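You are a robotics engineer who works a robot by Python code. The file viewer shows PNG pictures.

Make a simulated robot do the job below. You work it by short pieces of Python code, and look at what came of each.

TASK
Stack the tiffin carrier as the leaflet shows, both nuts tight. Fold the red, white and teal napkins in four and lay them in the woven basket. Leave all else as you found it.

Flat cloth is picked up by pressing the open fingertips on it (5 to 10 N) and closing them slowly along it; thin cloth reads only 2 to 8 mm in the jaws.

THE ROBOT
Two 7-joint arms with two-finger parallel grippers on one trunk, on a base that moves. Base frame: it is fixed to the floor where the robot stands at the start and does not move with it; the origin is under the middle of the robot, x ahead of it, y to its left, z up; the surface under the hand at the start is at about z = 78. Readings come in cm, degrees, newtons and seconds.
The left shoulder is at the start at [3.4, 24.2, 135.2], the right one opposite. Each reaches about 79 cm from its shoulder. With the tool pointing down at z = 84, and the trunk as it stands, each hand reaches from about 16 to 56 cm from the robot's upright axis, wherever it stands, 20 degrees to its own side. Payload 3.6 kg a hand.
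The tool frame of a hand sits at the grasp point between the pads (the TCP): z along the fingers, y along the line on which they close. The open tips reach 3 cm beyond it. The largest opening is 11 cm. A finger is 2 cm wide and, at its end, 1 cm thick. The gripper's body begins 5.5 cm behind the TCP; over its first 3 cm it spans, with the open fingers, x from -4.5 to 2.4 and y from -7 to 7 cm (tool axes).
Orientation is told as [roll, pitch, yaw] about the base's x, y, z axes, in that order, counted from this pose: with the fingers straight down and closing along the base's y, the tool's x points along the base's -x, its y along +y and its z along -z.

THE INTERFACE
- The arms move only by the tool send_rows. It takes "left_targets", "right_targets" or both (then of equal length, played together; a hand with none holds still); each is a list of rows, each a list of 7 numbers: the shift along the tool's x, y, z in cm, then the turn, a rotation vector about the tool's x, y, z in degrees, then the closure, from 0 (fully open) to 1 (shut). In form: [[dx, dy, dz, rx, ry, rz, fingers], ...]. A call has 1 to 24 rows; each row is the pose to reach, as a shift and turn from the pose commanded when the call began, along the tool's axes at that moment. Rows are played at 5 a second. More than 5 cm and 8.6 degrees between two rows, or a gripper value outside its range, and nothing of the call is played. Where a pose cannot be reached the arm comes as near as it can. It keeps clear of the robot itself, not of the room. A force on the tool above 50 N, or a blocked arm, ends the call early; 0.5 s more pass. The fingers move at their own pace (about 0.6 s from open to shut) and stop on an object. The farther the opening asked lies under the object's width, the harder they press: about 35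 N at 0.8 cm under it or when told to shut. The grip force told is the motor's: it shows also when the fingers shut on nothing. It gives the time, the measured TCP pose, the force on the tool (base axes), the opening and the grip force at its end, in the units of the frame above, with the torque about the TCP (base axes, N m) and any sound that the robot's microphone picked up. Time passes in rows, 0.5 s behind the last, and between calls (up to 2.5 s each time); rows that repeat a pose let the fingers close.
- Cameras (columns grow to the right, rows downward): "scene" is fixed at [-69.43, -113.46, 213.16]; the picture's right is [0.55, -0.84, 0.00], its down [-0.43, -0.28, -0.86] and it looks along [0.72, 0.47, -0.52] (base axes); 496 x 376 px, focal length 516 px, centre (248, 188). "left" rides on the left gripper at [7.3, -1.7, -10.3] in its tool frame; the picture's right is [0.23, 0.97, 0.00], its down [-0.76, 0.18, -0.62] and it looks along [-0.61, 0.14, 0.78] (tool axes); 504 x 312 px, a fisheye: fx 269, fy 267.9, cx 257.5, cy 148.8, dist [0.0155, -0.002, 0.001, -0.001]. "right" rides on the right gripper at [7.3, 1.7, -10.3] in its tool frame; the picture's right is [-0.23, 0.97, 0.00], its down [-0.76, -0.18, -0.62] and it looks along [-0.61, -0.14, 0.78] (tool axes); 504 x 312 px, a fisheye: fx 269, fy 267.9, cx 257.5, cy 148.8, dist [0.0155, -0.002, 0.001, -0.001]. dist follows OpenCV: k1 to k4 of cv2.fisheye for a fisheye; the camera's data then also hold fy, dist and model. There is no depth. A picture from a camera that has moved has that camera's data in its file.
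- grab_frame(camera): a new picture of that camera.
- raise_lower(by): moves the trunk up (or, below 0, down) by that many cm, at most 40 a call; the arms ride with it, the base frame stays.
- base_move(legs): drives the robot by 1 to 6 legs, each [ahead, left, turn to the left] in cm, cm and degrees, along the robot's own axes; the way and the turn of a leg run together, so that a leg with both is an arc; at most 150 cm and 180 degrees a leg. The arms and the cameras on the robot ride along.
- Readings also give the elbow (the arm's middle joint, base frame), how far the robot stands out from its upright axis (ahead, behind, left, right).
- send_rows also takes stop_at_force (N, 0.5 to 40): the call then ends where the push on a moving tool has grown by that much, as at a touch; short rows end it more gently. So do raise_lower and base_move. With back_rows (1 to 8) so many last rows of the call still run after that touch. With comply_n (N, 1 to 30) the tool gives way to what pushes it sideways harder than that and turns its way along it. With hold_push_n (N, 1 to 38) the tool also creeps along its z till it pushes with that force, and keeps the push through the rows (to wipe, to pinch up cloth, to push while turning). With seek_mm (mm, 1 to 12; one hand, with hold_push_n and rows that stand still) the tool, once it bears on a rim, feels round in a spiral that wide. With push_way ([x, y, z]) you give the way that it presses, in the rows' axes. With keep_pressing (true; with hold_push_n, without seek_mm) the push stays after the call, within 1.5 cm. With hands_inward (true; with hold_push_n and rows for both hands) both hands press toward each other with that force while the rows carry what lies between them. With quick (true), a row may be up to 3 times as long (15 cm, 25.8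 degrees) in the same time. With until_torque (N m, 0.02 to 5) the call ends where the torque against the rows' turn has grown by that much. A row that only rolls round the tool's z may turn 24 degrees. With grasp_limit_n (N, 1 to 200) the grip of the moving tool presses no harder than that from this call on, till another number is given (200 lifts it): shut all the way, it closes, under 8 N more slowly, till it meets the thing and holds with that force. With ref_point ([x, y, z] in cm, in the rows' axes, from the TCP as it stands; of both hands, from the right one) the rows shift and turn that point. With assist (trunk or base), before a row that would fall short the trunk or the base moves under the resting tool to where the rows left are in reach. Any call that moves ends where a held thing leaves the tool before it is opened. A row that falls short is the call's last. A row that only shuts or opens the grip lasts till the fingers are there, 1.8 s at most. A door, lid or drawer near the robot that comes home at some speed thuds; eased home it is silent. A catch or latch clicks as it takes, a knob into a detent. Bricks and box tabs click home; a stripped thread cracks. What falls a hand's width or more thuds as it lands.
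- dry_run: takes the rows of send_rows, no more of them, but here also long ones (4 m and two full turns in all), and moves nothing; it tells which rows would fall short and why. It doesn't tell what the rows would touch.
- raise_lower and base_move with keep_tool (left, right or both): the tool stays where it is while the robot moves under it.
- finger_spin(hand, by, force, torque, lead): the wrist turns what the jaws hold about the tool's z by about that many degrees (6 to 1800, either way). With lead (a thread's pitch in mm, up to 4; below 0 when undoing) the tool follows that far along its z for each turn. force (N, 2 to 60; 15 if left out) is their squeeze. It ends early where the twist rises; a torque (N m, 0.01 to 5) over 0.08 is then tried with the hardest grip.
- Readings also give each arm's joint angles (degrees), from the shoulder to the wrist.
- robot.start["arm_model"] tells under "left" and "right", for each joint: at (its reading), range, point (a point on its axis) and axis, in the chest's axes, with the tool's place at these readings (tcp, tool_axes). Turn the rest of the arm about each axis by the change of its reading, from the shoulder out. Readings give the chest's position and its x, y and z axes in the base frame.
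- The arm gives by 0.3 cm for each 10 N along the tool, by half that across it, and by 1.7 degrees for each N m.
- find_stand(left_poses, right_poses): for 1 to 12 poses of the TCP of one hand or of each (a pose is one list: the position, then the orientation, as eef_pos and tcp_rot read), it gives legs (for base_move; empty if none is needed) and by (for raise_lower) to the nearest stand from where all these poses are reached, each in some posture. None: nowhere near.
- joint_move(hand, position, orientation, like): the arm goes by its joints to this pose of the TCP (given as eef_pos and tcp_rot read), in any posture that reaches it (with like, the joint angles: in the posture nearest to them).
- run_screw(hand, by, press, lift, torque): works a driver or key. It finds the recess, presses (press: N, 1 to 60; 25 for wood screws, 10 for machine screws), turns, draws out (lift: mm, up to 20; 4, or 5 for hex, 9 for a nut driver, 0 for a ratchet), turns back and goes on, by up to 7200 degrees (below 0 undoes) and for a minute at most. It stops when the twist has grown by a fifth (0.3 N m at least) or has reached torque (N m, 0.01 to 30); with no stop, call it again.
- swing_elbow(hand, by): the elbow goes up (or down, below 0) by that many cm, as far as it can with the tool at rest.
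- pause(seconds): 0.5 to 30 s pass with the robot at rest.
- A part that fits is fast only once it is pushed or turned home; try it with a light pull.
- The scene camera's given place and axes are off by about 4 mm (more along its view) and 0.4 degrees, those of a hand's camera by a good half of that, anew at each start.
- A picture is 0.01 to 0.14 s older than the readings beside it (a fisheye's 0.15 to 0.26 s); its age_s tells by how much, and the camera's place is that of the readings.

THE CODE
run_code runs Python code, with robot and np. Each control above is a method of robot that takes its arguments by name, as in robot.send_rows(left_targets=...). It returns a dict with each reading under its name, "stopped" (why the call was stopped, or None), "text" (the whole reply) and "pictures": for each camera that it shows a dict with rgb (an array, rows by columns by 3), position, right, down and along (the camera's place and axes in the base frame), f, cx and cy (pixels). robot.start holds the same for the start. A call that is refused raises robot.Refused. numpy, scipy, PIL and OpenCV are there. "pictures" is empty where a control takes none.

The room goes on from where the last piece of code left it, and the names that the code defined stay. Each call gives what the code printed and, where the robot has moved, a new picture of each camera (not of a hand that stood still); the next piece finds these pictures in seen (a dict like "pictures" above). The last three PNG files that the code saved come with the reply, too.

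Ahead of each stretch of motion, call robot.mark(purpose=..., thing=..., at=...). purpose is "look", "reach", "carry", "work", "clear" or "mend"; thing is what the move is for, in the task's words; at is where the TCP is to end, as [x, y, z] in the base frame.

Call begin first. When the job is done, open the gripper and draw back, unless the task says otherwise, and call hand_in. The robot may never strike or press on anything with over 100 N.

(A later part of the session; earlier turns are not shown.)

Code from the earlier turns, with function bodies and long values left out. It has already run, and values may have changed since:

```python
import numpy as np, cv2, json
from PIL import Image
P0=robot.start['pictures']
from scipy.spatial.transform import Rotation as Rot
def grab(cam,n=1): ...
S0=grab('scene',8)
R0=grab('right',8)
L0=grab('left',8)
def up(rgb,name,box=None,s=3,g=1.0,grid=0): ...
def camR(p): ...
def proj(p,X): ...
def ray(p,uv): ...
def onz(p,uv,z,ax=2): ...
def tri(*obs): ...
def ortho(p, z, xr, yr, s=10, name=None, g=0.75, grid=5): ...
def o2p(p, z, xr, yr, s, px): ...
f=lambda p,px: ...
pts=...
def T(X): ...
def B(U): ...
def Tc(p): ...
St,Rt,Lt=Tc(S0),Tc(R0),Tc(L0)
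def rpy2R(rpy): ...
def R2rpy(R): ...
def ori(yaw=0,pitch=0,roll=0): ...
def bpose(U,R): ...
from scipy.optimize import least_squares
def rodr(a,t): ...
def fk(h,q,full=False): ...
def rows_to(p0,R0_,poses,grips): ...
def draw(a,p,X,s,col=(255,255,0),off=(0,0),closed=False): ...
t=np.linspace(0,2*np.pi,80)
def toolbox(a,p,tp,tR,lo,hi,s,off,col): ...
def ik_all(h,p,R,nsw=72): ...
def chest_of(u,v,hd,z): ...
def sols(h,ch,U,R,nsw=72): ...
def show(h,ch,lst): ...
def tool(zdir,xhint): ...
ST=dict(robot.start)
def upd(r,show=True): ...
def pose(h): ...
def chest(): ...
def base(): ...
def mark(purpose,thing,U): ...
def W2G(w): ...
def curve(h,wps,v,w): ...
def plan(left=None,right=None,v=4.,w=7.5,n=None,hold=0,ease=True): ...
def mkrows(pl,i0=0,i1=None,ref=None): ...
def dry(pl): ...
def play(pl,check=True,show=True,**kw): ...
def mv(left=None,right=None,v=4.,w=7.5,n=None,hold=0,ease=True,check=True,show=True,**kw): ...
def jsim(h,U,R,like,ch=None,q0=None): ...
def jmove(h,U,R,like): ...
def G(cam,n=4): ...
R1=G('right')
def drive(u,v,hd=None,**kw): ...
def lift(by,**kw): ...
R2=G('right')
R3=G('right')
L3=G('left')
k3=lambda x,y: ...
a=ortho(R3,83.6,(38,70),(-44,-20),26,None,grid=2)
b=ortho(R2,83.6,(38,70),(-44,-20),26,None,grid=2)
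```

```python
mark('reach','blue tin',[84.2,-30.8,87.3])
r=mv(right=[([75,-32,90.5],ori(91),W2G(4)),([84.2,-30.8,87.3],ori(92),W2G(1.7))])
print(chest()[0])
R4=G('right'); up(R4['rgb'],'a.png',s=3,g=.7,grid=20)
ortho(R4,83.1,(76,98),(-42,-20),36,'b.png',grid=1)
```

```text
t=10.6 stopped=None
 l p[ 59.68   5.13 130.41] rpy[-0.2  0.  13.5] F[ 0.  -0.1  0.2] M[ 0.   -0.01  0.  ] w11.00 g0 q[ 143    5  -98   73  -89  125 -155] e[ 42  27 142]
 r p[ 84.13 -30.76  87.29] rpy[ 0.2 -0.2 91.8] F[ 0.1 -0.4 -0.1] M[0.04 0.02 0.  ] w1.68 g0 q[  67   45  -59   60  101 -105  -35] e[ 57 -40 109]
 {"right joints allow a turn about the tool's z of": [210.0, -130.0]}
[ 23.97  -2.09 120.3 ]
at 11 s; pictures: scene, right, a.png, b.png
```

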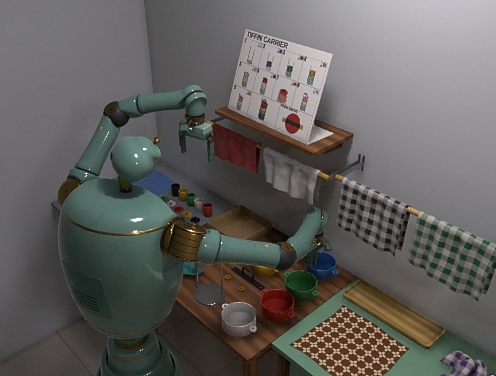

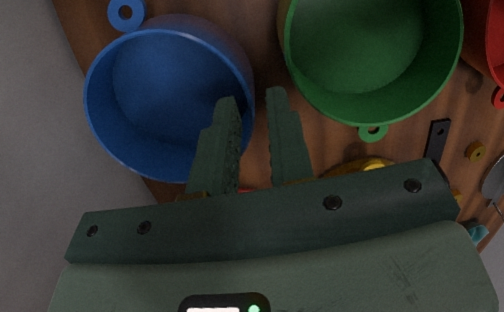

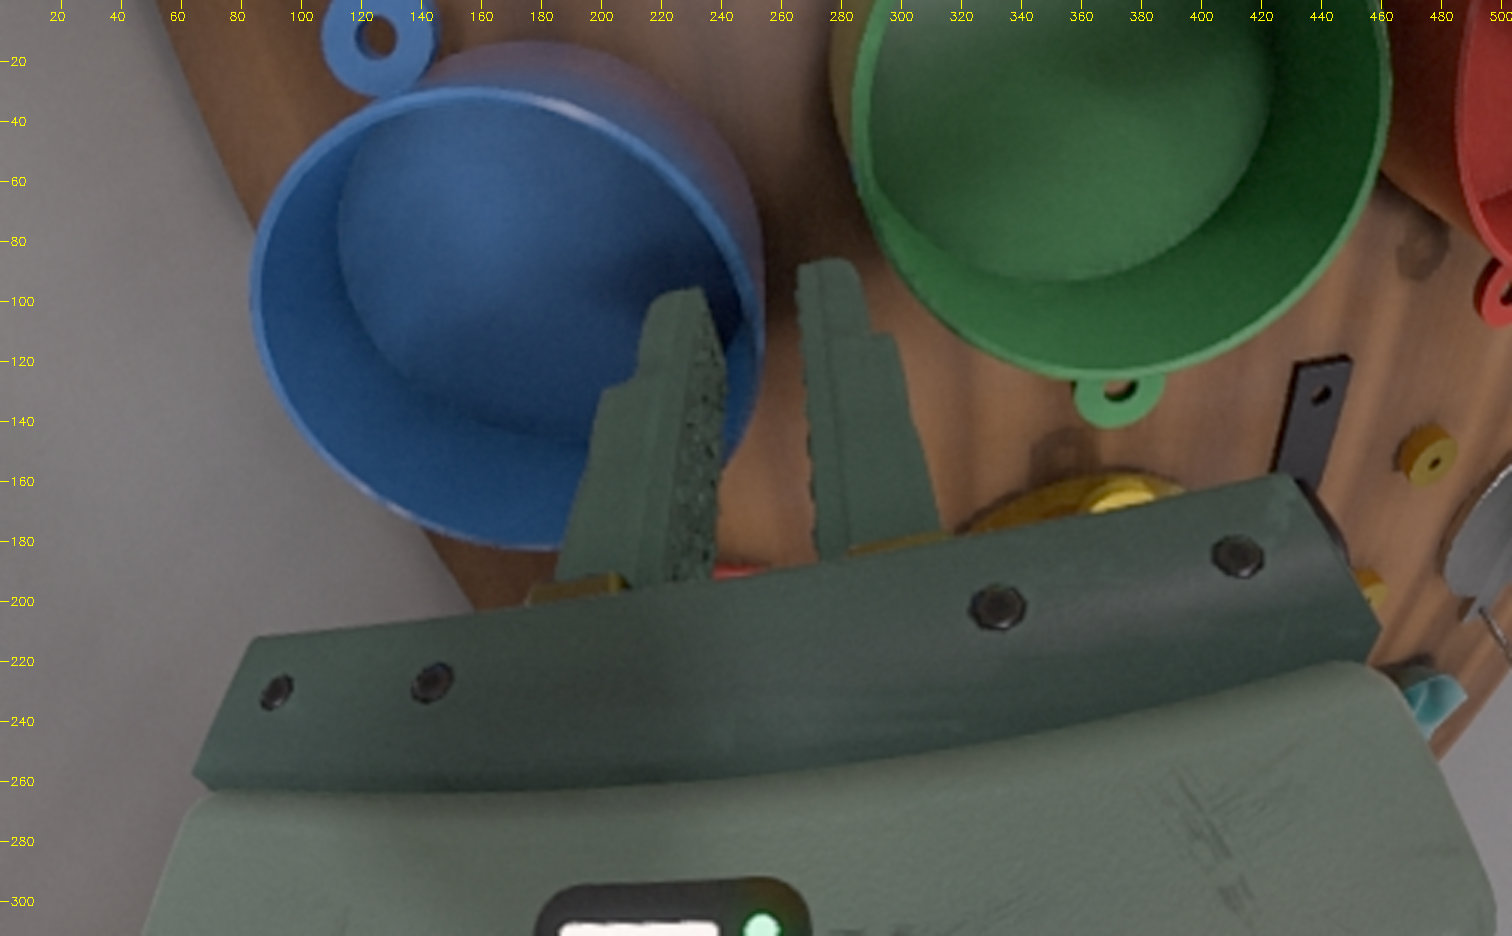

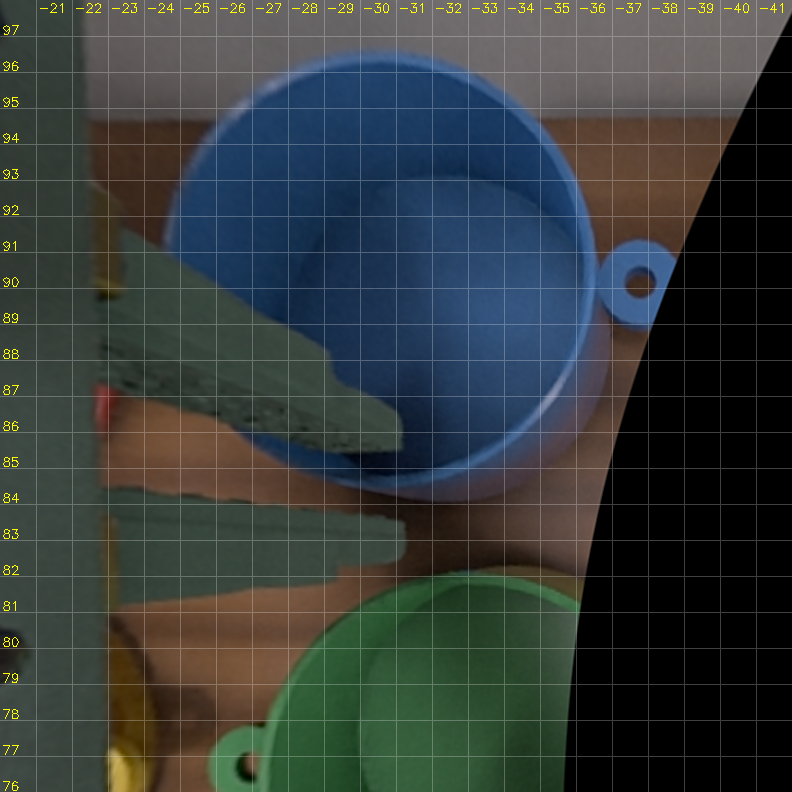

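```python
def toolcam(h,p):  # picture with its camera given in the tool frame (nominal)
    q=dict(p); s=1 if h=='right' else -1
    q['position']=np.array([7.3,1.7*s,-10.3]); M=NOM[h]; q['right'],q['down'],q['along']=M[:,0],M[:,1],M[:,2]; return q
NOM={h:rpy2R(robot.start[h+'_tcp_rot']).T@camR(P0[h]) for h in('left','right')}
print(NOM)
R4=G('right',10)
up(R4['rgb'],'a.png',(200,70,310,140),s=12,g=.6,grid=5)
a=up(R2['rgb'],'b.png',(135,100,185,150),s=12,g=.6,grid=5);b=up(R0['rgb'],'b.png',(335,60,385,110),s=12,g=.6,grid=5)
c=up(L0['rgb'],'b.png',(125,60,175,110),s=12,g=.6,grid=5);d=up(L0['rgb'],'b.png',(330,100,380,150),s=12,g=.6,grid=5)
Image.fromarray(np.vstack([np.hstack([a,b]),np.hstack([c,d])])).save('b.png')
for h in('right','left'):
  for w_ in(11,1.68):
    print(h,w_,proj(toolcam(h,R4),[[1,-w_/2,3],[1,w_/2,3],[-1,-w_/2,3],[-1,w_/2,3]]).tolist())
```

```text
{'left': array([[ 0.23, -0.76, -0.61],
       [ 0.97,  0.18,  0.14],
       [ 0.  , -0.62,  0.78]]), 'right': array([[-0.23, -0.76, -0.61],
       [ 0.97, -0.18, -0.14],
       [ 0.  , -0.62,  0.78]])}
right 11 [[163.68575663084357, 111.9236612597623], [351.9443377661753, 72.89336262433977], [176.39046783080167, 138.1612088708332], [353.51164747974804, 103.94655462608061]]
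right 1.68 [[238.7618534685116, 94.07092212424442], [268.63890954383874, 87.81574868974852], [247.7100778691277, 123.44082267257008], [275.7043187704551, 118.01068131136738]]
left 11 [[163.3259922801061, 72.72335847195072], [351.57643679625994, 111.8377500882326], [161.74868904787996, 103.77272741894437], [338.8573622378353, 138.0706914584552]]
left 1.68 [[246.62911362989286, 87.67552106750273], [276.5049104192927, 93.94417922845392], [239.5511427283288, 117.86704178776854], [267.543414400815, 123.31047714041834]]
at 11 s; pictures: a.png, b.png
```

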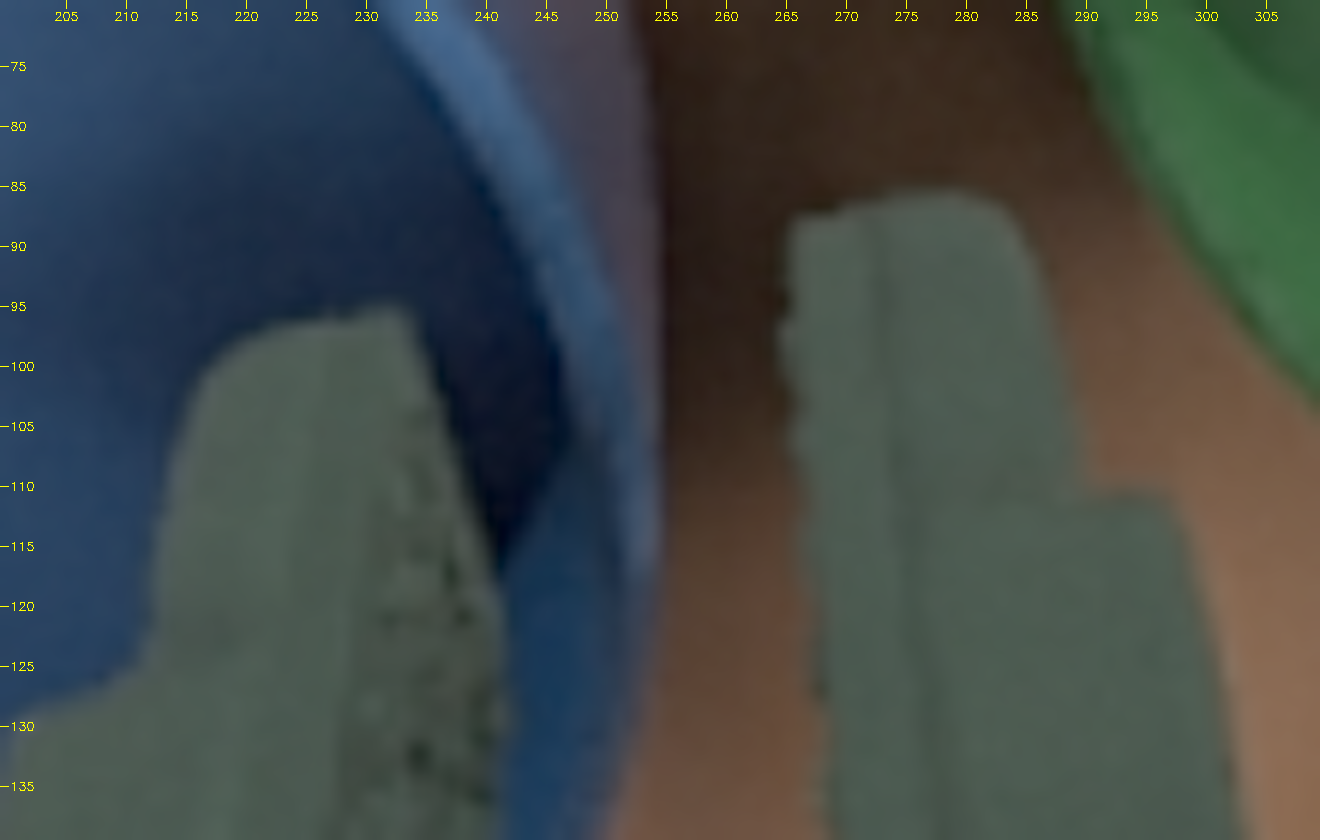

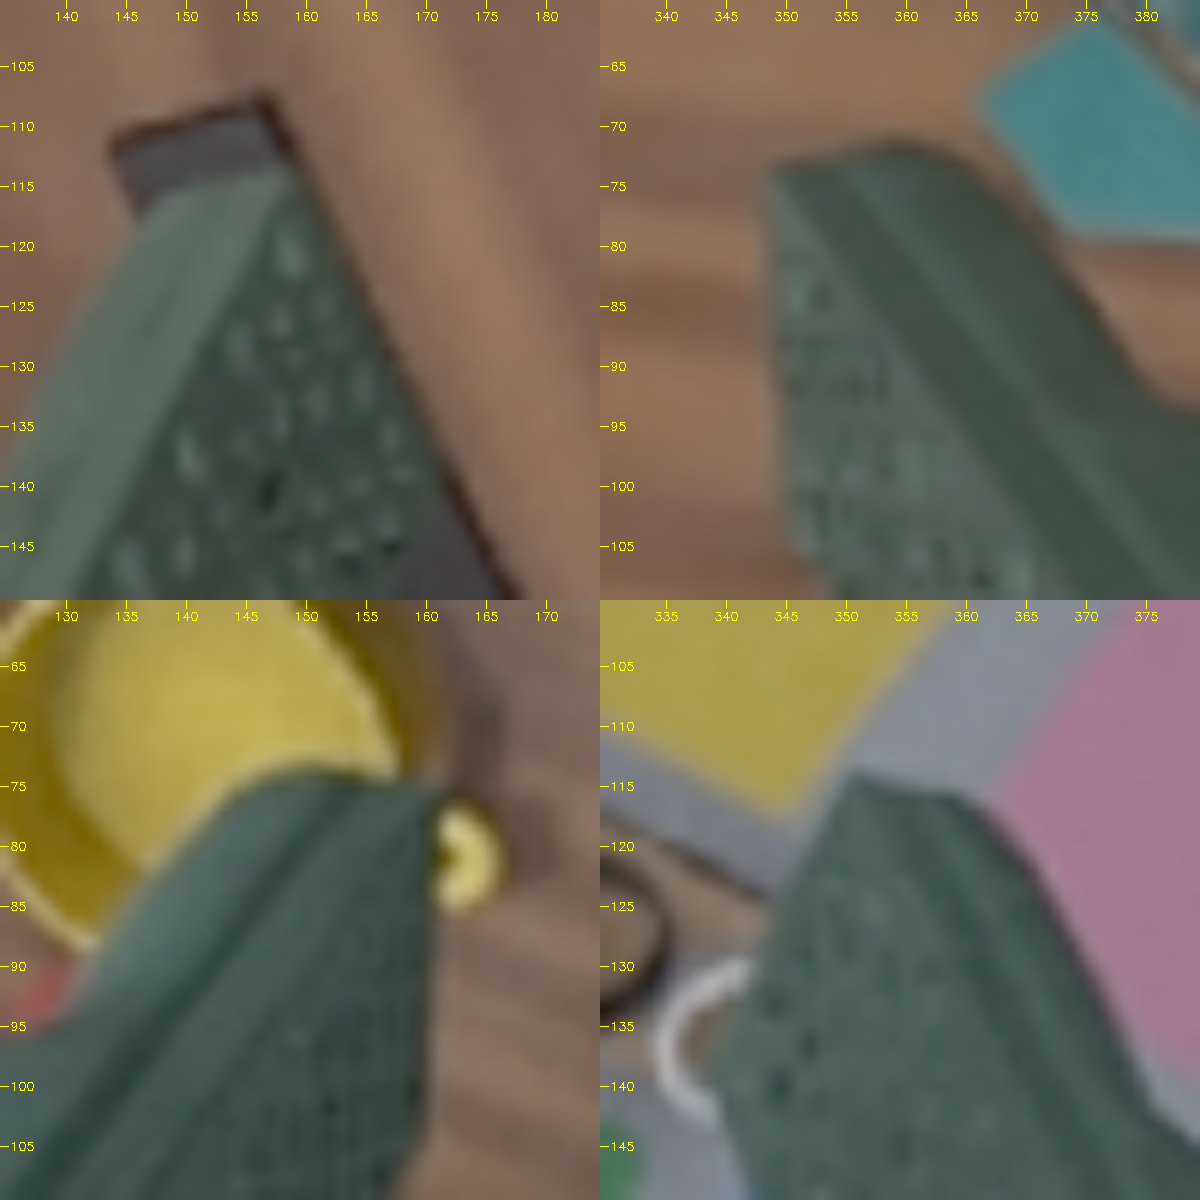

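```python
MOUNT={'left':np.zeros(6),'right':np.zeros(6),'scene':np.zeros(6)}
def corr(p,m,e=None):
    """m: shift (cm) and turn (deg) in the camera's own axes; e: the same in table axes"""
    q=dict(p); Rc=camR(p); q['position']=np.asarray(p['position'])+Rc@m[:3]; Rn=Rc@Rot.from_rotvec(m[3:],degrees=True).as_matrix()
    if e is not None: q['position']=q['position']+e[:3]; Rn=Rot.from_rotvec(e[3:],degrees=True).as_matrix()@Rn
    q['right'],q['down'],q['along']=Rn[:,0],Rn[:,1],Rn[:,2]; return q
V={'S':('scene',St),'R0':('right',Rt),'L0':('left',Lt),'R1':('right',R1),'R2':('right',R2),'R3':('right',R3),'R4':('right',R4),'L3':('left',L3)}
OB=[]
for k,v in pts.items():
    if k in('tabFL','knob'): continue
    for p,uv in v: OB.append((k,'S' if p is S0 else 'R0' if p is R0 else 'L0',uv))
for n,a,b,c in[('greenL',(248,358),(617,323),(362,238)),('redL',(462,265),(932,230),(542,157)),('whL',(834,277),(1260,271),(814,162)),('yelR',(301,433),(660,410),(398,300)),('blueL',(119,446),(374,428),(231,326)),('nutR',(602,399),(996,379),(640,269)),('nutL',(645,521),(993,504),(670,375)),('barL',(565,551),(891,537),(603,408))]:
    OB+=[(n,'R2',k3(*a)),(n,'R3',k3(*b)),(n,'R1',k3(*c))]
OB+=[('blueR','R4',k3(378,38)),('blueR','R3',k3(226,174)),('blueR','R1',k3(133,156)),('greenR','R1',k3(269,35)),('greenR','R2',k3(116,102)),('barR','R1',k3(530,235)),('barR','R3',k3(850,325)),('barR','R4',k3(1321,393)),('nutR','R4',k3(1434,462)),('greenL','R4',k3(1120,387))]
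FO=[('right',[1,-5.5,3],(159.2,113.3)),('right',[1,5.5,3],(348.3,72.7)),('right',[1,-.86,3],(233.5,94.3)),('right',[1,.86,3],(265.2,87.3)),('left',[1,-5.5,3],(160.5,75.5)),('left',[1,5.5,3],(350.3,113.5))]
def bundle():
    names=sorted({o[0] for o in OB}); vs=[v for v in V if v!='S']
    X0=np.array([tri(*[(V[v][1],uv) for n,v,uv in OB if n==k])[0] for k in names])
    def un(x): return dict(zip(('left','right','scene'),x[:18].reshape(3,6))),dict(zip(vs,x[18:18+6*len(vs)].reshape(-1,6))),dict(zip(names,x[18+6*len(vs):].reshape(-1,3)))
    def res(x):
        m,e,X=un(x); C={v:corr(V[v][1],m[V[v][0]],e.get(v)) for v in V}; r=[(proj(C[v],X[n])-uv)/.45 for n,v,uv in OB]
        r+=[(proj(corr(toolcam(h,R4),m[h]),Xf)-uv)/.7 for h,Xf,uv in FO]
        r+=[m['left']/([.2]*3+[.25]*3),m['right']/([.2]*3+[.25]*3),m['scene']/([.4,.4,.8]+[.4]*3)]+[e[v]/([.22]*3+[.25]*3) for v in vs]+[(e['R2']-e['R3'])/([.08]*3+[.15]*3)]
        return np.concatenate(r)
    o=least_squares(res,np.r_[np.zeros(18+6*len(vs)),X0.ravel()],loss='soft_l1'); m,e,X=un(o.x)
    print('rms',np.sqrt(np.mean(o.fun**2))); return m,e,X
m,e,X=bundle(); print(m); print(e)
for k in X: print(k,X[k])
MOUNT.update(m)
def G(cam,n=4): return corr(Tc(grab(cam,n)),MOUNT[cam])
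```

```text
rms 0.44915079908834615
{'left': array([ 0.06, -0.15,  0.08, -0.02,  0.18,  0.14]), 'right': array([ 0.22, -0.04,  0.1 , -0.03,  0.02,  0.37]), 'scene': array([ 0.32,  0.02, -0.1 ,  0.  ,  0.19,  0.32])}
{'R0': array([ 0.02,  0.06,  0.1 ,  0.13, -0.46,  0.32]), 'L0': array([-0.11,  0.12, -0.08,  0.18,  0.05,  0.16]), 'R1': array([ 0.04,  0.01, -0.03, -0.02, -0.05, -0.11]), 'R2': array([ 0.09,  0.01, -0.01, -0.15, -0.08, -0.09]), 'R3': array([ 0.08,  0.03, -0.03, -0.09, -0.03, -0.1 ]), 'R4': array([-0.26, -0.21,  0.06,  0.04,  0.23, -0.2 ]), 'L3': array([ 0.,  0., -0.,  0.,  0.,  0.])}
barL [66.17 -6.69 77.9 ]
barR [ 66.03 -21.22  77.93]
blueL [ 89.65 -23.43  81.51]
blueR [ 90.42 -37.89  81.27]
greenFL [ 49.63 -43.22  77.24]
greenL [ 75.55 -25.77  81.5 ]
greenR [ 75.64 -40.25  81.35]
nutL [60.19 -8.67 78.73]
nutR [ 59.52 -17.14  78.73]
redL [ 61.96 -26.89  81.56]
redR [ 61.   -41.35  81.49]
rodL bot [49.34 -3.66 77.96]
rodL top [ 49.49  -3.71 107.52]
rodR bot [ 49.34 -17.74  77.49]
rodR top [ 49.57 -18.03 107.44]
tealcorner [46.37 19.24 77.87]
whL [ 46.97 -22.4   81.59]
whR [ 46.8  -36.76  81.42]
yelL [75.18 -6.32 81.68]
yelR [ 75.18 -20.9   81.5 ]
yelnapBR [60.91 29.72 77.74]
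yelnapFR [35.92 31.18 78.05]
at 11 s; pictures: none, as the robot has not moved
```

```python
from scipy.ndimage import map_coordinates, gaussian_filter1d
def samp(p,X):
    uv=proj(p,X); im=np.asarray(p['rgb'],float)
    ok=(uv[...,0]>1)&(uv[...,0]<im.shape[1]-2)&(uv[...,1]>1)&(uv[...,1]<im.shape[0]-2)
    return np.stack([map_coordinates(im[...,c],[uv[...,1],uv[...,0]],order=1,mode='nearest') for c in range(3)],-1),ok
def circ(c,r,a0=0,a1=360,n=90):
    t=np.radians(np.linspace(a0,a1,n)); return np.c_[c[0]+r*np.cos(t),c[1]+r*np.sin(t),np.full(n,c[2])]
def fitcirc(p,c,r,arcs=((0,360),),span=.5,mode='edge',fixr=False,it=3,quiet=False):
    c=np.array(c,float); ang=np.radians(np.concatenate([np.arange(a,b,4.) for a,b in arcs])); D=np.c_[np.cos(ang),np.sin(ang),0*ang]
    for k in range(it):
        sp=span/(1+.6*k); s=np.linspace(-sp-.25,sp+.25,81); ds=s[1]-s[0]
        I,ok=samp(p,c+D[:,None]*(r+s)[None,:,None]); I=np.sqrt(np.clip(I,0,None))
        if mode=='edge': sc=np.linalg.norm(gaussian_filter1d(I,.03/ds,axis=1,order=1),axis=2)
        else: sc=-gaussian_filter1d(I.sum(2),.09/ds,axis=1,order=2)
        sc[:,np.abs(s)>sp]=-1e9; j=sc.argmax(1); g=ok.all(1); Q=(c+D*(r+s[j])[:,None])[g]
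        o=least_squares(lambda x:np.hypot(Q[:,0]-x[0],Q[:,1]-x[1])-(r if fixr else x[2]),[c[0],c[1],r],loss='cauchy',f_scale=.03)
        c[:2]=o.x[:2]; r=r if fixr else o.x[2]
    if not quiet: print('  circle',c,'r %.3f'%r,'inl %d/%d'%((np.abs(o.fun)<.05).sum(),len(Q)))
    return c,r
def over(p,curves,name,box=None,s=3,g=.65,grid=20):
    a=up(p['rgb'],name,box,s,g,grid)
    for i,Xc in enumerate(curves): draw(a,p,np.asarray(Xc,float),s,[(255,255,0),(255,0,255),(0,255,255)][i%3],(0,0) if box is None else box[:2])
    Image.fromarray(a).save(name); return a
C={v:corr(V[v][1],MOUNT[V[v][0]]) for v in V}
for z in(82.8,83.1):
    print(z)
    for v in('R1','R3'): fitcirc(C[v],[90.1,-30.6,z],5.85,mode='ridge')
    for v in('R2','R3'): fitcirc(C[v],[47,-29.7,z],5.85,mode='ridge')
    for v in('R2','R3'): fitcirc(C[v],[75.6,-33,z],5.85,mode='ridge')
    cb,rb=fitcirc(C['R4'],[90.3,-30.4,z],5.85,arcs=((-170,70),),mode='ridge')
for z in(81.7,82,82.3):
    ce,re=fitcirc(C['R4'],[90.6,-37.7,z],1.3,arcs=((-90,60),(120,270)),span=.4)
over(C['R4'],[circ(cb,rb),circ(ce,re),circ(ce,.52)],'a.png',(60,0,320,200),5)
```

```text
82.8
  circle [ 89.79 -30.51  82.8 ] r 5.858 inl 40/90
  circle [ 89.89 -30.51  82.8 ] r 5.879 inl 73/90
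  circle [ 46.72 -29.46  82.8 ] r 5.892 inl 59/66
  circle [ 46.56 -29.55  82.8 ] r 5.924 inl 62/73
  circle [ 75.43 -32.83  82.8 ] r 5.850 inl 74/90
  circle [ 75.44 -32.97  82.8 ] r 5.876 inl 82/90
  circle [ 90.33 -30.35  82.8 ] r 5.980 inl 47/60
83.1
  circle [ 89.49 -30.55  83.1 ] r 5.819 inl 38/90
  circle [ 89.63 -30.62  83.1 ] r 5.819 inl 72/90
  circle [ 46.7  -29.54  83.1 ] r 5.830 inl 62/66
  circle [ 46.76 -29.66  83.1 ] r 5.860 inl 64/73
  circle [ 75.12 -32.88  83.1 ] r 5.789 inl 73/90
  circle [ 75.34 -33.05  83.1 ] r 5.814 inl 83/90
  circle [ 90.17 -30.51  83.1 ] r 5.860 inl 47/60
  circle [ 90.57 -37.69  81.7 ] r 1.274 inl 44/44
  circle [ 90.42 -37.69  82.  ] r 1.250 inl 44/44
  circle [ 90.26 -37.7   82.3 ] r 1.225 inl 43/43
at 11 s; pictures: a.png
```

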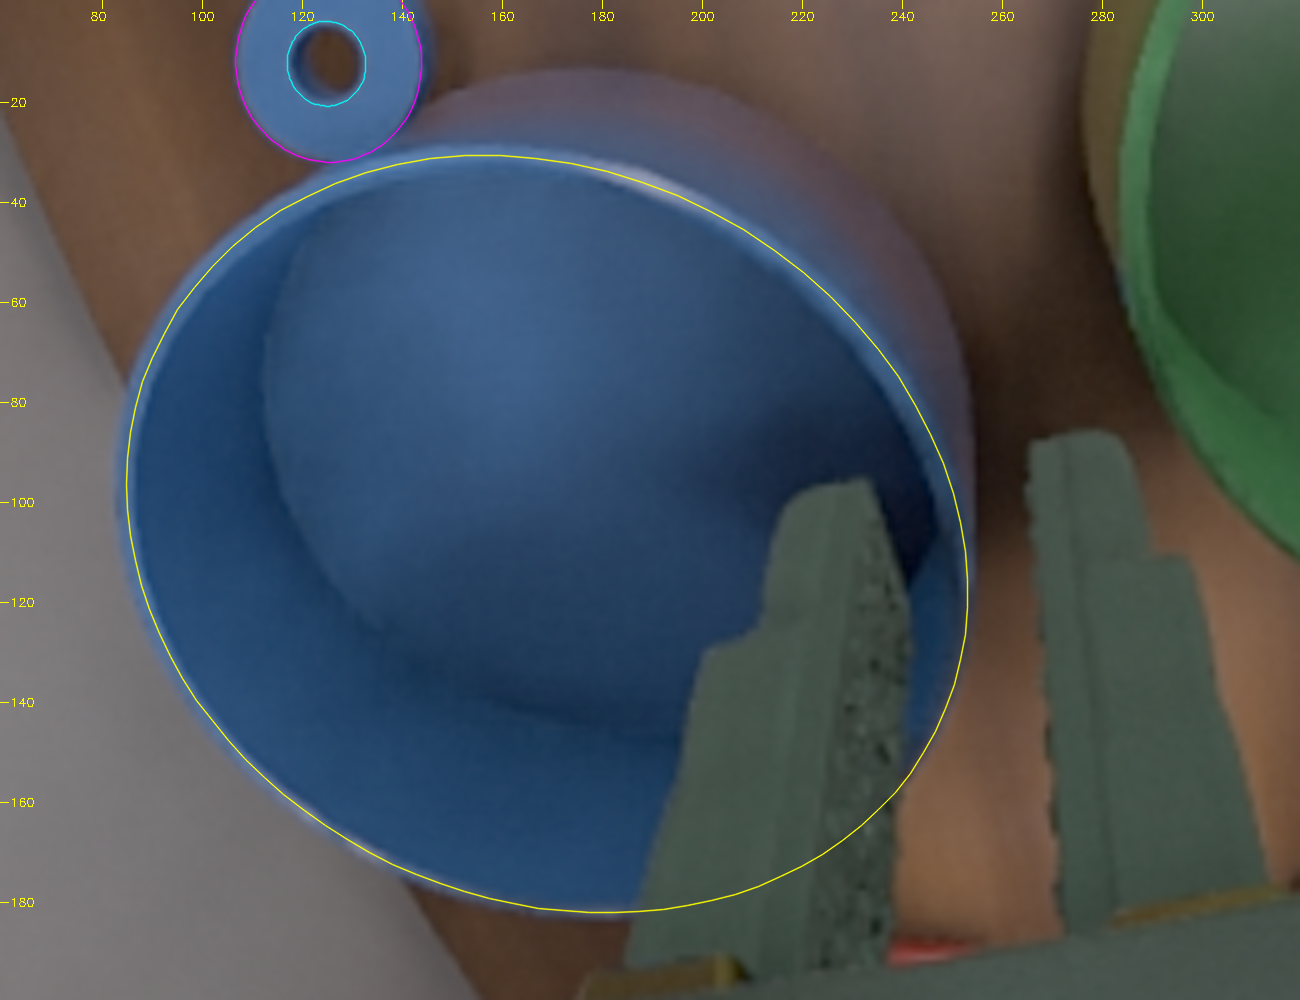

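```python
mark('reach','blue tin',[84.33,-30.8,83.4])
r=mv(right=[([84.33,-30.8,83.4],ori(92.8),W2G(1.6))],n=4,stop_at_force=6,check=False)
if not r['stopped']:
    r=mv(right=[(None,None,1.)],n=1,hold=1,check=False)
R5=G('right',6); up(R5['rgb'],'a.png',s=3,g=.7,grid=20)
```

```text
t=12.5 stopped=None
 l p[ 59.7    5.17 130.4 ] rpy[-0.2  0.1 13.5] F[0.1 0.  0.1] M[-0.01 -0.    0.  ] w11.00 g0 q[ 143    5  -98   73  -89  125 -155] e[ 42  27 142]
 r p[ 84.44 -30.82  83.35] rpy[-0.1  0.3 92.9] F[-0.1 -0.   0.3] M[ 0.   -0.01  0.  ] w1.68 g0 q[ 64  41 -59  54  96 -98 -42] e[ 57 -38 108]
 {"right joints allow a turn about the tool's z of": [210.0, -130.0]}
t=13.3 stopped=None
 l p[ 59.7    5.16 130.4 ] rpy[-0.2  0.1 13.5] F[0.1 0.1 0. ] M[-0.02  0.01 -0.01] w11.00 g0 q[ 143    5  -98   73  -89  125 -155] e[ 42  27 142]
 r p[ 84.44 -30.87  83.36] rpy[ 0.   0.3 92.9] F[ 0.  -0.2  0.3] M[ 0.01 -0.05  0.01] w0.45 g36 q[ 64  42 -59  54  96 -99 -42] e[ 57 -38 108]
 {"right joints allow a turn about the tool's z of": [210.0, -130.0]}
at 13 s; pictures: scene, right, a.png
```

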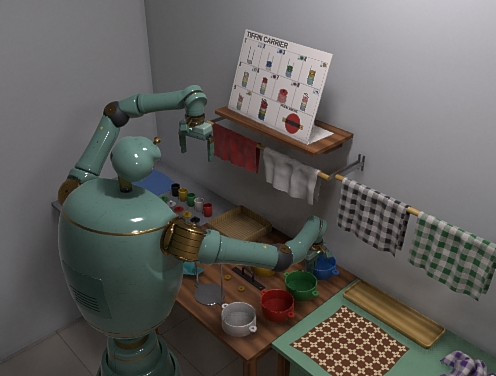

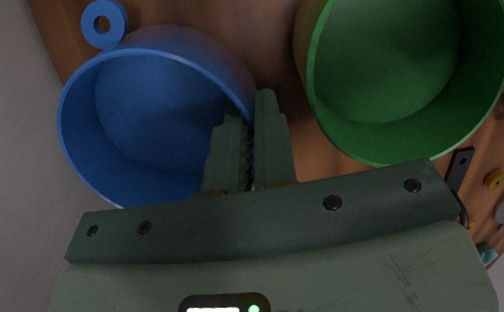

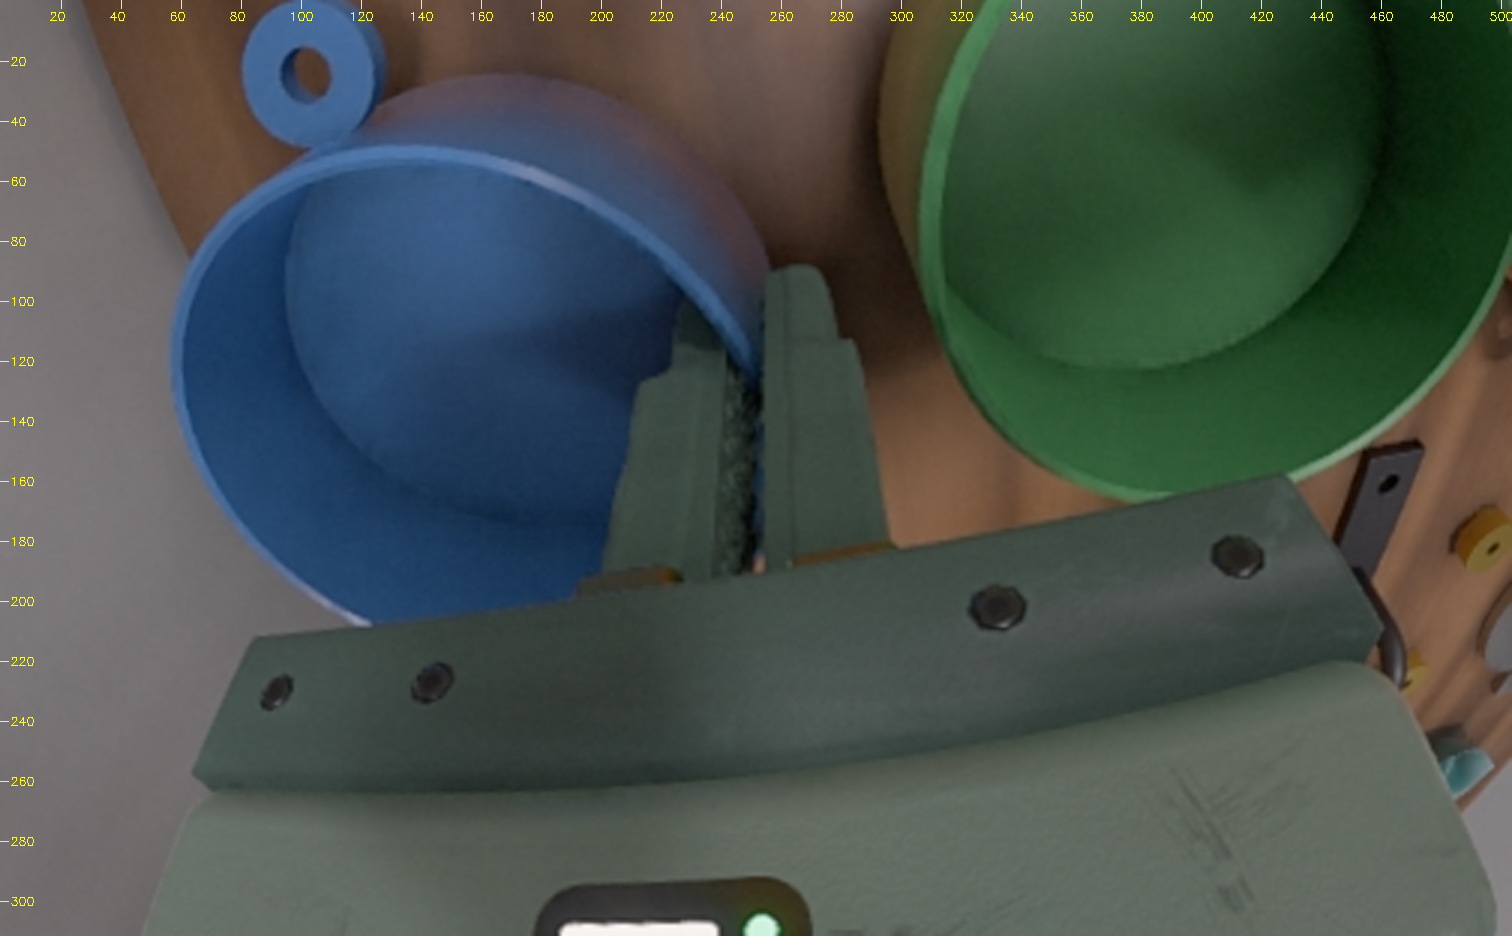

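```python
mark('carry','blue tin',[58.5,-30,106])
r=mv(right=[([84.4,-30.9,89.8],None),([81,-30.9,90.4],None),([68,-30.5,91.5],ori(91)),([59,-30,105],ori(90))],v=3.6)
if not r['stopped']:
    mark('carry','blue tin',[44,-29,105])
    r=drive(4.3,-2)
R6=G('right',6); up(R6['rgb'],'a.png',s=3,g=.7,grid=20)
def lookpose(h,cam,tgt,uv,roll):
    """tool pose that puts the camera at cam with tgt at pixel uv, rolled about the line of sight"""
    tc=toolcam(h,R4); d=ray(tc,uv); D=np.asarray(tgt,float)-cam; D/=np.linalg.norm(D)
    R=rodr(D,np.radians(roll))@tool(D,[0,0,1])@tool(d,[1,0,0]).T
    return np.asarray(cam)-R@tc['position'],R
ql=np.array(ST['left_joint angles'])
for roll in range(-180,180,30):
    U,R=lookpose('left',np.array([49.5,15,125.]),[49.5,-5,107.5],(257,100),roll); s=sols('left',chest(),U,R)
    s=[x for x in s if x[1]>8]
    if s: b=min(s,key=lambda x:np.linalg.norm(x[0]-ql)); print(roll,U,R[:,2],np.round(b[0]),round(np.linalg.norm(b[0]-ql)),np.round(b[3]))
```

```text
t=16.2 stopped=None
 l p[ 59.7    5.15 130.39] rpy[-0.2  0.1 13.5] F[-0.   0.2  0.4] M[-0.04 -0.01  0.  ] w11.00 g0 q[ 143    5  -98   73  -89  125 -155] e[ 42  27 142]
 r p[ 58.95 -30.06 104.95] rpy[ 0.1 -0.2 90.2] F[-0.2 -0.  -1.4] M[ 0.    0.04 -0.01] w0.45 g35 q[  69   86  -51  136  138 -122   15] e[ 43 -54 119]
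 {"right joints allow a turn about the tool's z of": [150.0, -220.0]}
t=18.1 stopped=None
 l p[ 44.89   6.18 130.38] rpy[-0.2  0.1 13.5] F[-0.2  0.1  0.4] M[-0.01 -0.04 -0.01] w11.00 g0 q[ 143    5  -98   73  -89  125 -155] e[ 27  28 142]
 r p[ 44.16 -29.04 104.96] rpy[ 0.1 -0.2 90.2] F[-0.1 -0.  -1.6] M[-0.    0.06  0.  ] w0.45 g35 q[  69   86  -51  136  138 -122   15] e[ 29 -53 119]
 base [ 4.1  -2.11 13.5 ] chest [  9.21  -1.03 120.29]
-180 [ 49.97   4.39 117.97] [-0.12 -0.36 -0.92] [ 146.   -1. -135.   77.  -28.   80.   91.] 260 [ 28.  26. 142.]
-150 [ 49.06   4.38 117.98] [ 0.13 -0.37 -0.92] [ 155.    2. -137.   93.  -22.   55.   76.] 255 [ 24.  26. 145.]
-120 [ 48.27   4.68 117.64] [ 0.34 -0.45 -0.83] [  83.   10.  -47.  108. -152.  126.   67.] 247 [ 34.  33. 114.]
-90 [ 47.8    5.19 117.05] [ 0.46 -0.59 -0.67] [  71.   12.  -39.  119. -155.  116.   43.] 234 [ 32.  34. 108.]
-60 [ 47.79   5.8  116.36] [ 0.45 -0.75 -0.49] [  56.   10.  -29.  122. -152.  107.   10.] 215 [ 29.  32. 102.]
-30 [ 48.24   6.32 115.76] [ 0.33 -0.88 -0.33] [ 124.   38. -118.  117.    8.   12.  -72.] 181 [ 25.  45. 131.]
0 [ 49.03   6.62 115.41] [ 0.12 -0.96 -0.24] [101.  39. -95. 105. -29.  37. -85.] 142 [ 27.  46. 121.]
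30 [ 49.94   6.63 115.41] [-0.13 -0.96 -0.24] [  93.   31.  -83.   89.  -42.   66. -117.] 105 [ 30.  43. 118.]
60 [ 50.73   6.33 115.75] [-0.34 -0.88 -0.33] [  92.   21.  -77.   73.  -58.   92. -151.] 73 [ 33.  38. 118.]
90 [ 51.2    5.82 116.34] [-0.46 -0.74 -0.49] [ 126.    3. -138.   61. -126. -106.   33.] 304 [ 33.  29. 133.]
120 [ 51.21   5.22 117.02] [-0.45 -0.58 -0.68] [ 129.   -1. -135.   57.  -28.  110.  124.] 289 [ 33.  27. 134.]
150 [ 50.76   4.69 117.62] [-0.33 -0.44 -0.83] [ 136.   -3. -135.   63.  -30.  100.  105.] 271 [ 31.  25. 138.]
at 18 s; pictures: scene, right, left, a.png
```

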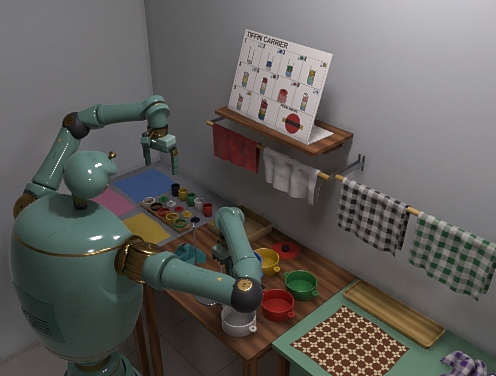

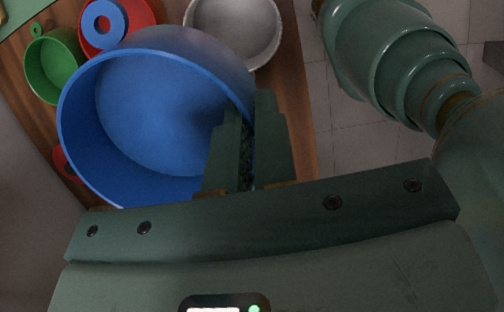

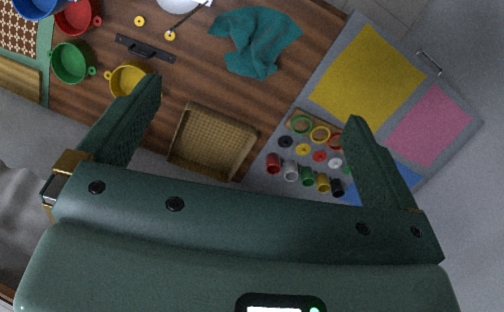

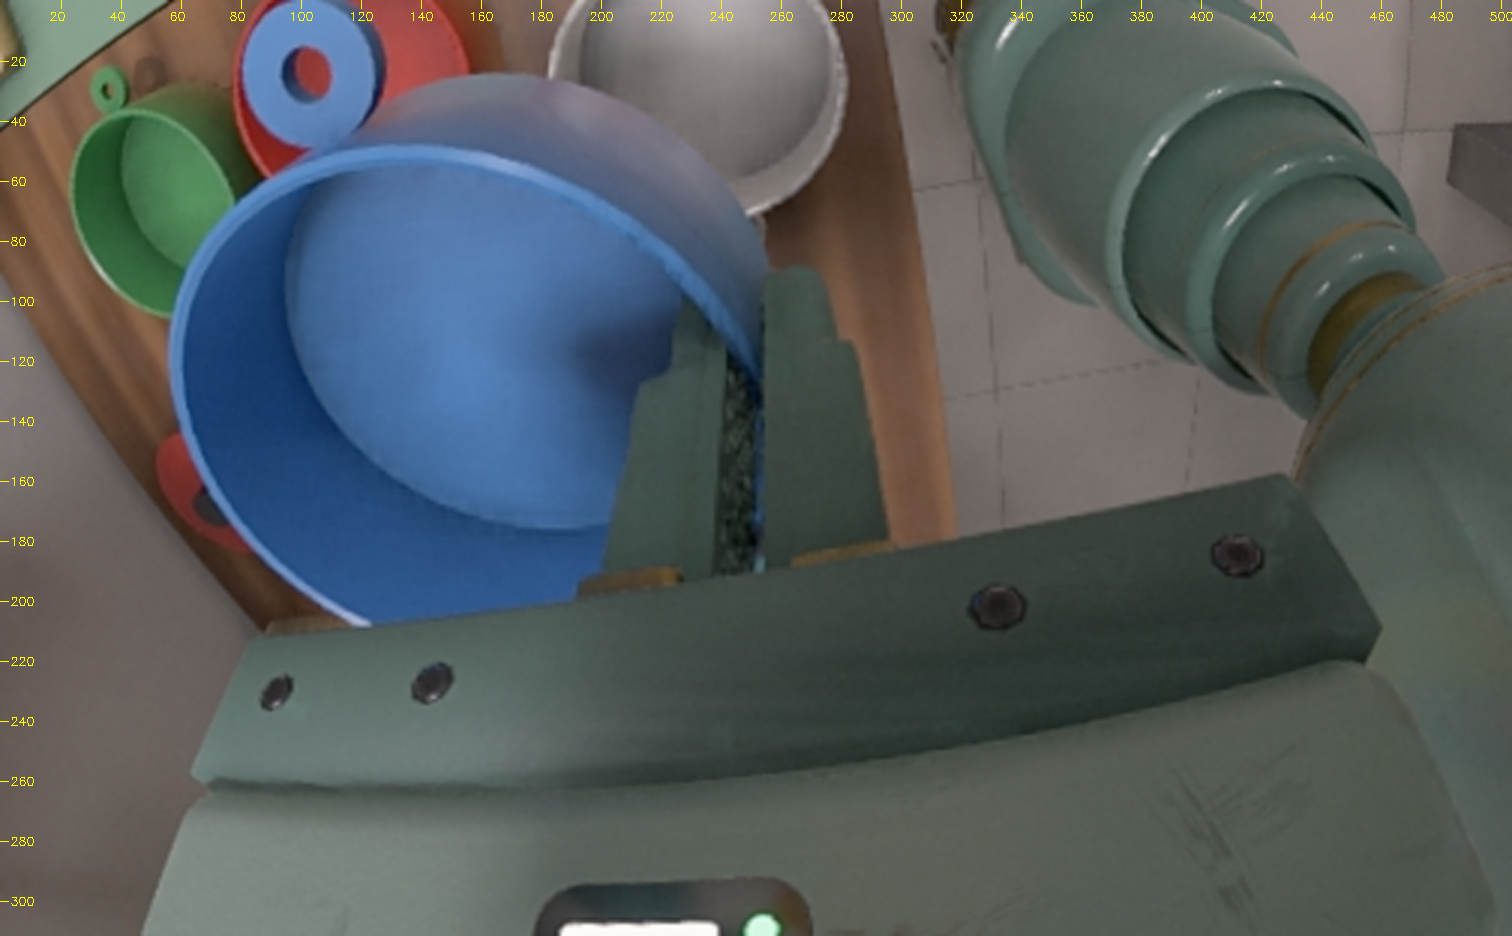

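```python
def TC(h,p): return corr(toolcam(h,p),MOUNT[h])
def inhand(p,name='a.png',zr=.3):
    tc=TC('right',p)
    c,r_=fitcirc(tc,[0,-5.9,zr],5.86,arcs=((-125,70),),mode='ridge',quiet=True)
    z=-10.3+(zr+10.3)*5.86/r_
    c,r_=fitcirc(tc,[c[0],c[1],z],5.86,arcs=((-125,70),),mode='ridge')
    e,re=fitcirc(tc,[7.2,-5.9,z+1.25],1.27,arcs=((-150,-20),(120,160)),span=.5,fixr=True)
    e2,re2=fitcirc(tc,e,1.27,arcs=((-150,-20),(20,160)),span=.12)
    hh,rh=fitcirc(tc,e,.54,arcs=((0,170),),span=.15)
    yaw=np.degrees(np.arctan2(e2[1]-c[1],e2[0]-c[0])); print('  ear dist %.2f yaw %.2f'%(np.hypot(*(e2-c)[:2]),yaw))
    over(tc,[circ(c,r_),circ(e2,re2),circ(hh,rh)],name,(40,0,300,215),4)
    return c,e2,yaw
ih5=inhand(R5); ih=inhand(R6)
RODL=np.array([49.5,-3.7,107.5]); RODR=np.array([49.55,-18.05,107.5])
UL,RL=lookpose('left',np.array([49.5,13.5,124.]),[49.5,-5,107.5],(257,100),30); print(UL,R2rpy(RL))
pl=plan(right=[([43.8,-27.5,113],None),([43.7,-21,115.5],None),([43.6,-10.9,115],ori(90))],left=[(UL,RL)]); print(len(pl['left']),dry(pl))
```

```text
circle [-0.05 -5.77  0.36] r 5.859 inl 36/49
  circle [ 7.11 -5.65  1.61] r 1.270 inl 42/42
  circle [ 7.1  -5.67  1.61] r 1.251 inl 56/56
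  circle [ 7.11 -5.66  1.61] r 0.470 inl 43/43
  ear dist 7.15 yaw 0.81
  circle [-0.05 -5.7   0.27] r 5.857 inl 41/49
  circle [ 7.11 -5.58  1.52] r 1.270 inl 42/42
  circle [ 7.09 -5.59  1.52] r 1.247 inl 56/56
  circle [ 7.11 -5.59  1.52] r 0.467 inl 43/43
  ear dist 7.14 yaw 0.88
[ 49.94   5.22 114.33] [-58.49  61.61  20.89]
13 every row is in reach
at 18 s; pictures: scene, a.png
```

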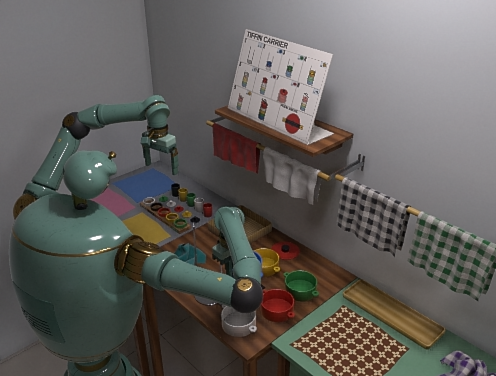

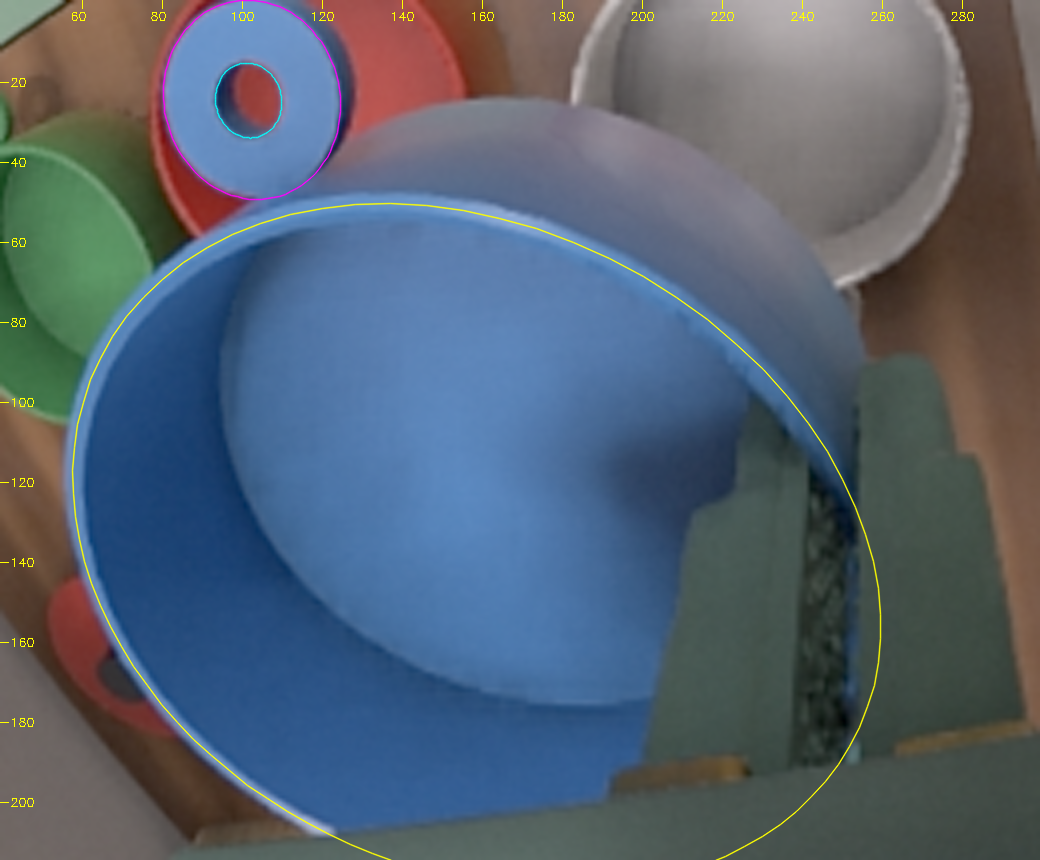

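```python
mark('carry','blue tin',[43.8,-10.9,115])
pl=plan(right=[([43.9,-28,113],None),([43.8,-22,115.3],None),([43.8,-10.85,114.8],ori(91))],left=[(UL,RL)],v=3.2,w=6.5)
r=play(pl)
R7=G('right',6); L7=G('left',8)
over(R7,[[RODR,RODR-[0,0,29]]],'a.png',(0,0,260,200),5,grid=10); over(L7,[[RODL,RODL-[0,0,29]],[RODR,RODR-[0,0,29]]],'b.png',s=3)
```

```text
t=22.2 stopped=None
 l p[ 49.86   5.21 114.36] rpy[-58.4  61.5  21. ] F[2.3 1.2 0.5] M[ 0.03  0.07 -0.28] w11.00 g0 q[  83   28  -71   90  -57   69 -109] e[ 30  41 114]
 r p[ 43.78 -10.8  114.8 ] rpy[ 0.1  0.  91.2] F[-0.3 -0.2 -1.3] M[0.01 0.02 0.  ] w0.45 g35 q[ 118   47  -84  124  156 -122   44] e[ 43 -39 128]
 {"left joints allow a turn about the tool's z of": [60.0, -340.0], "right joints allow a turn about the tool's z of": [180.0, -230.0]}
at 22 s; pictures: scene, right, left, a.png, b.png
```

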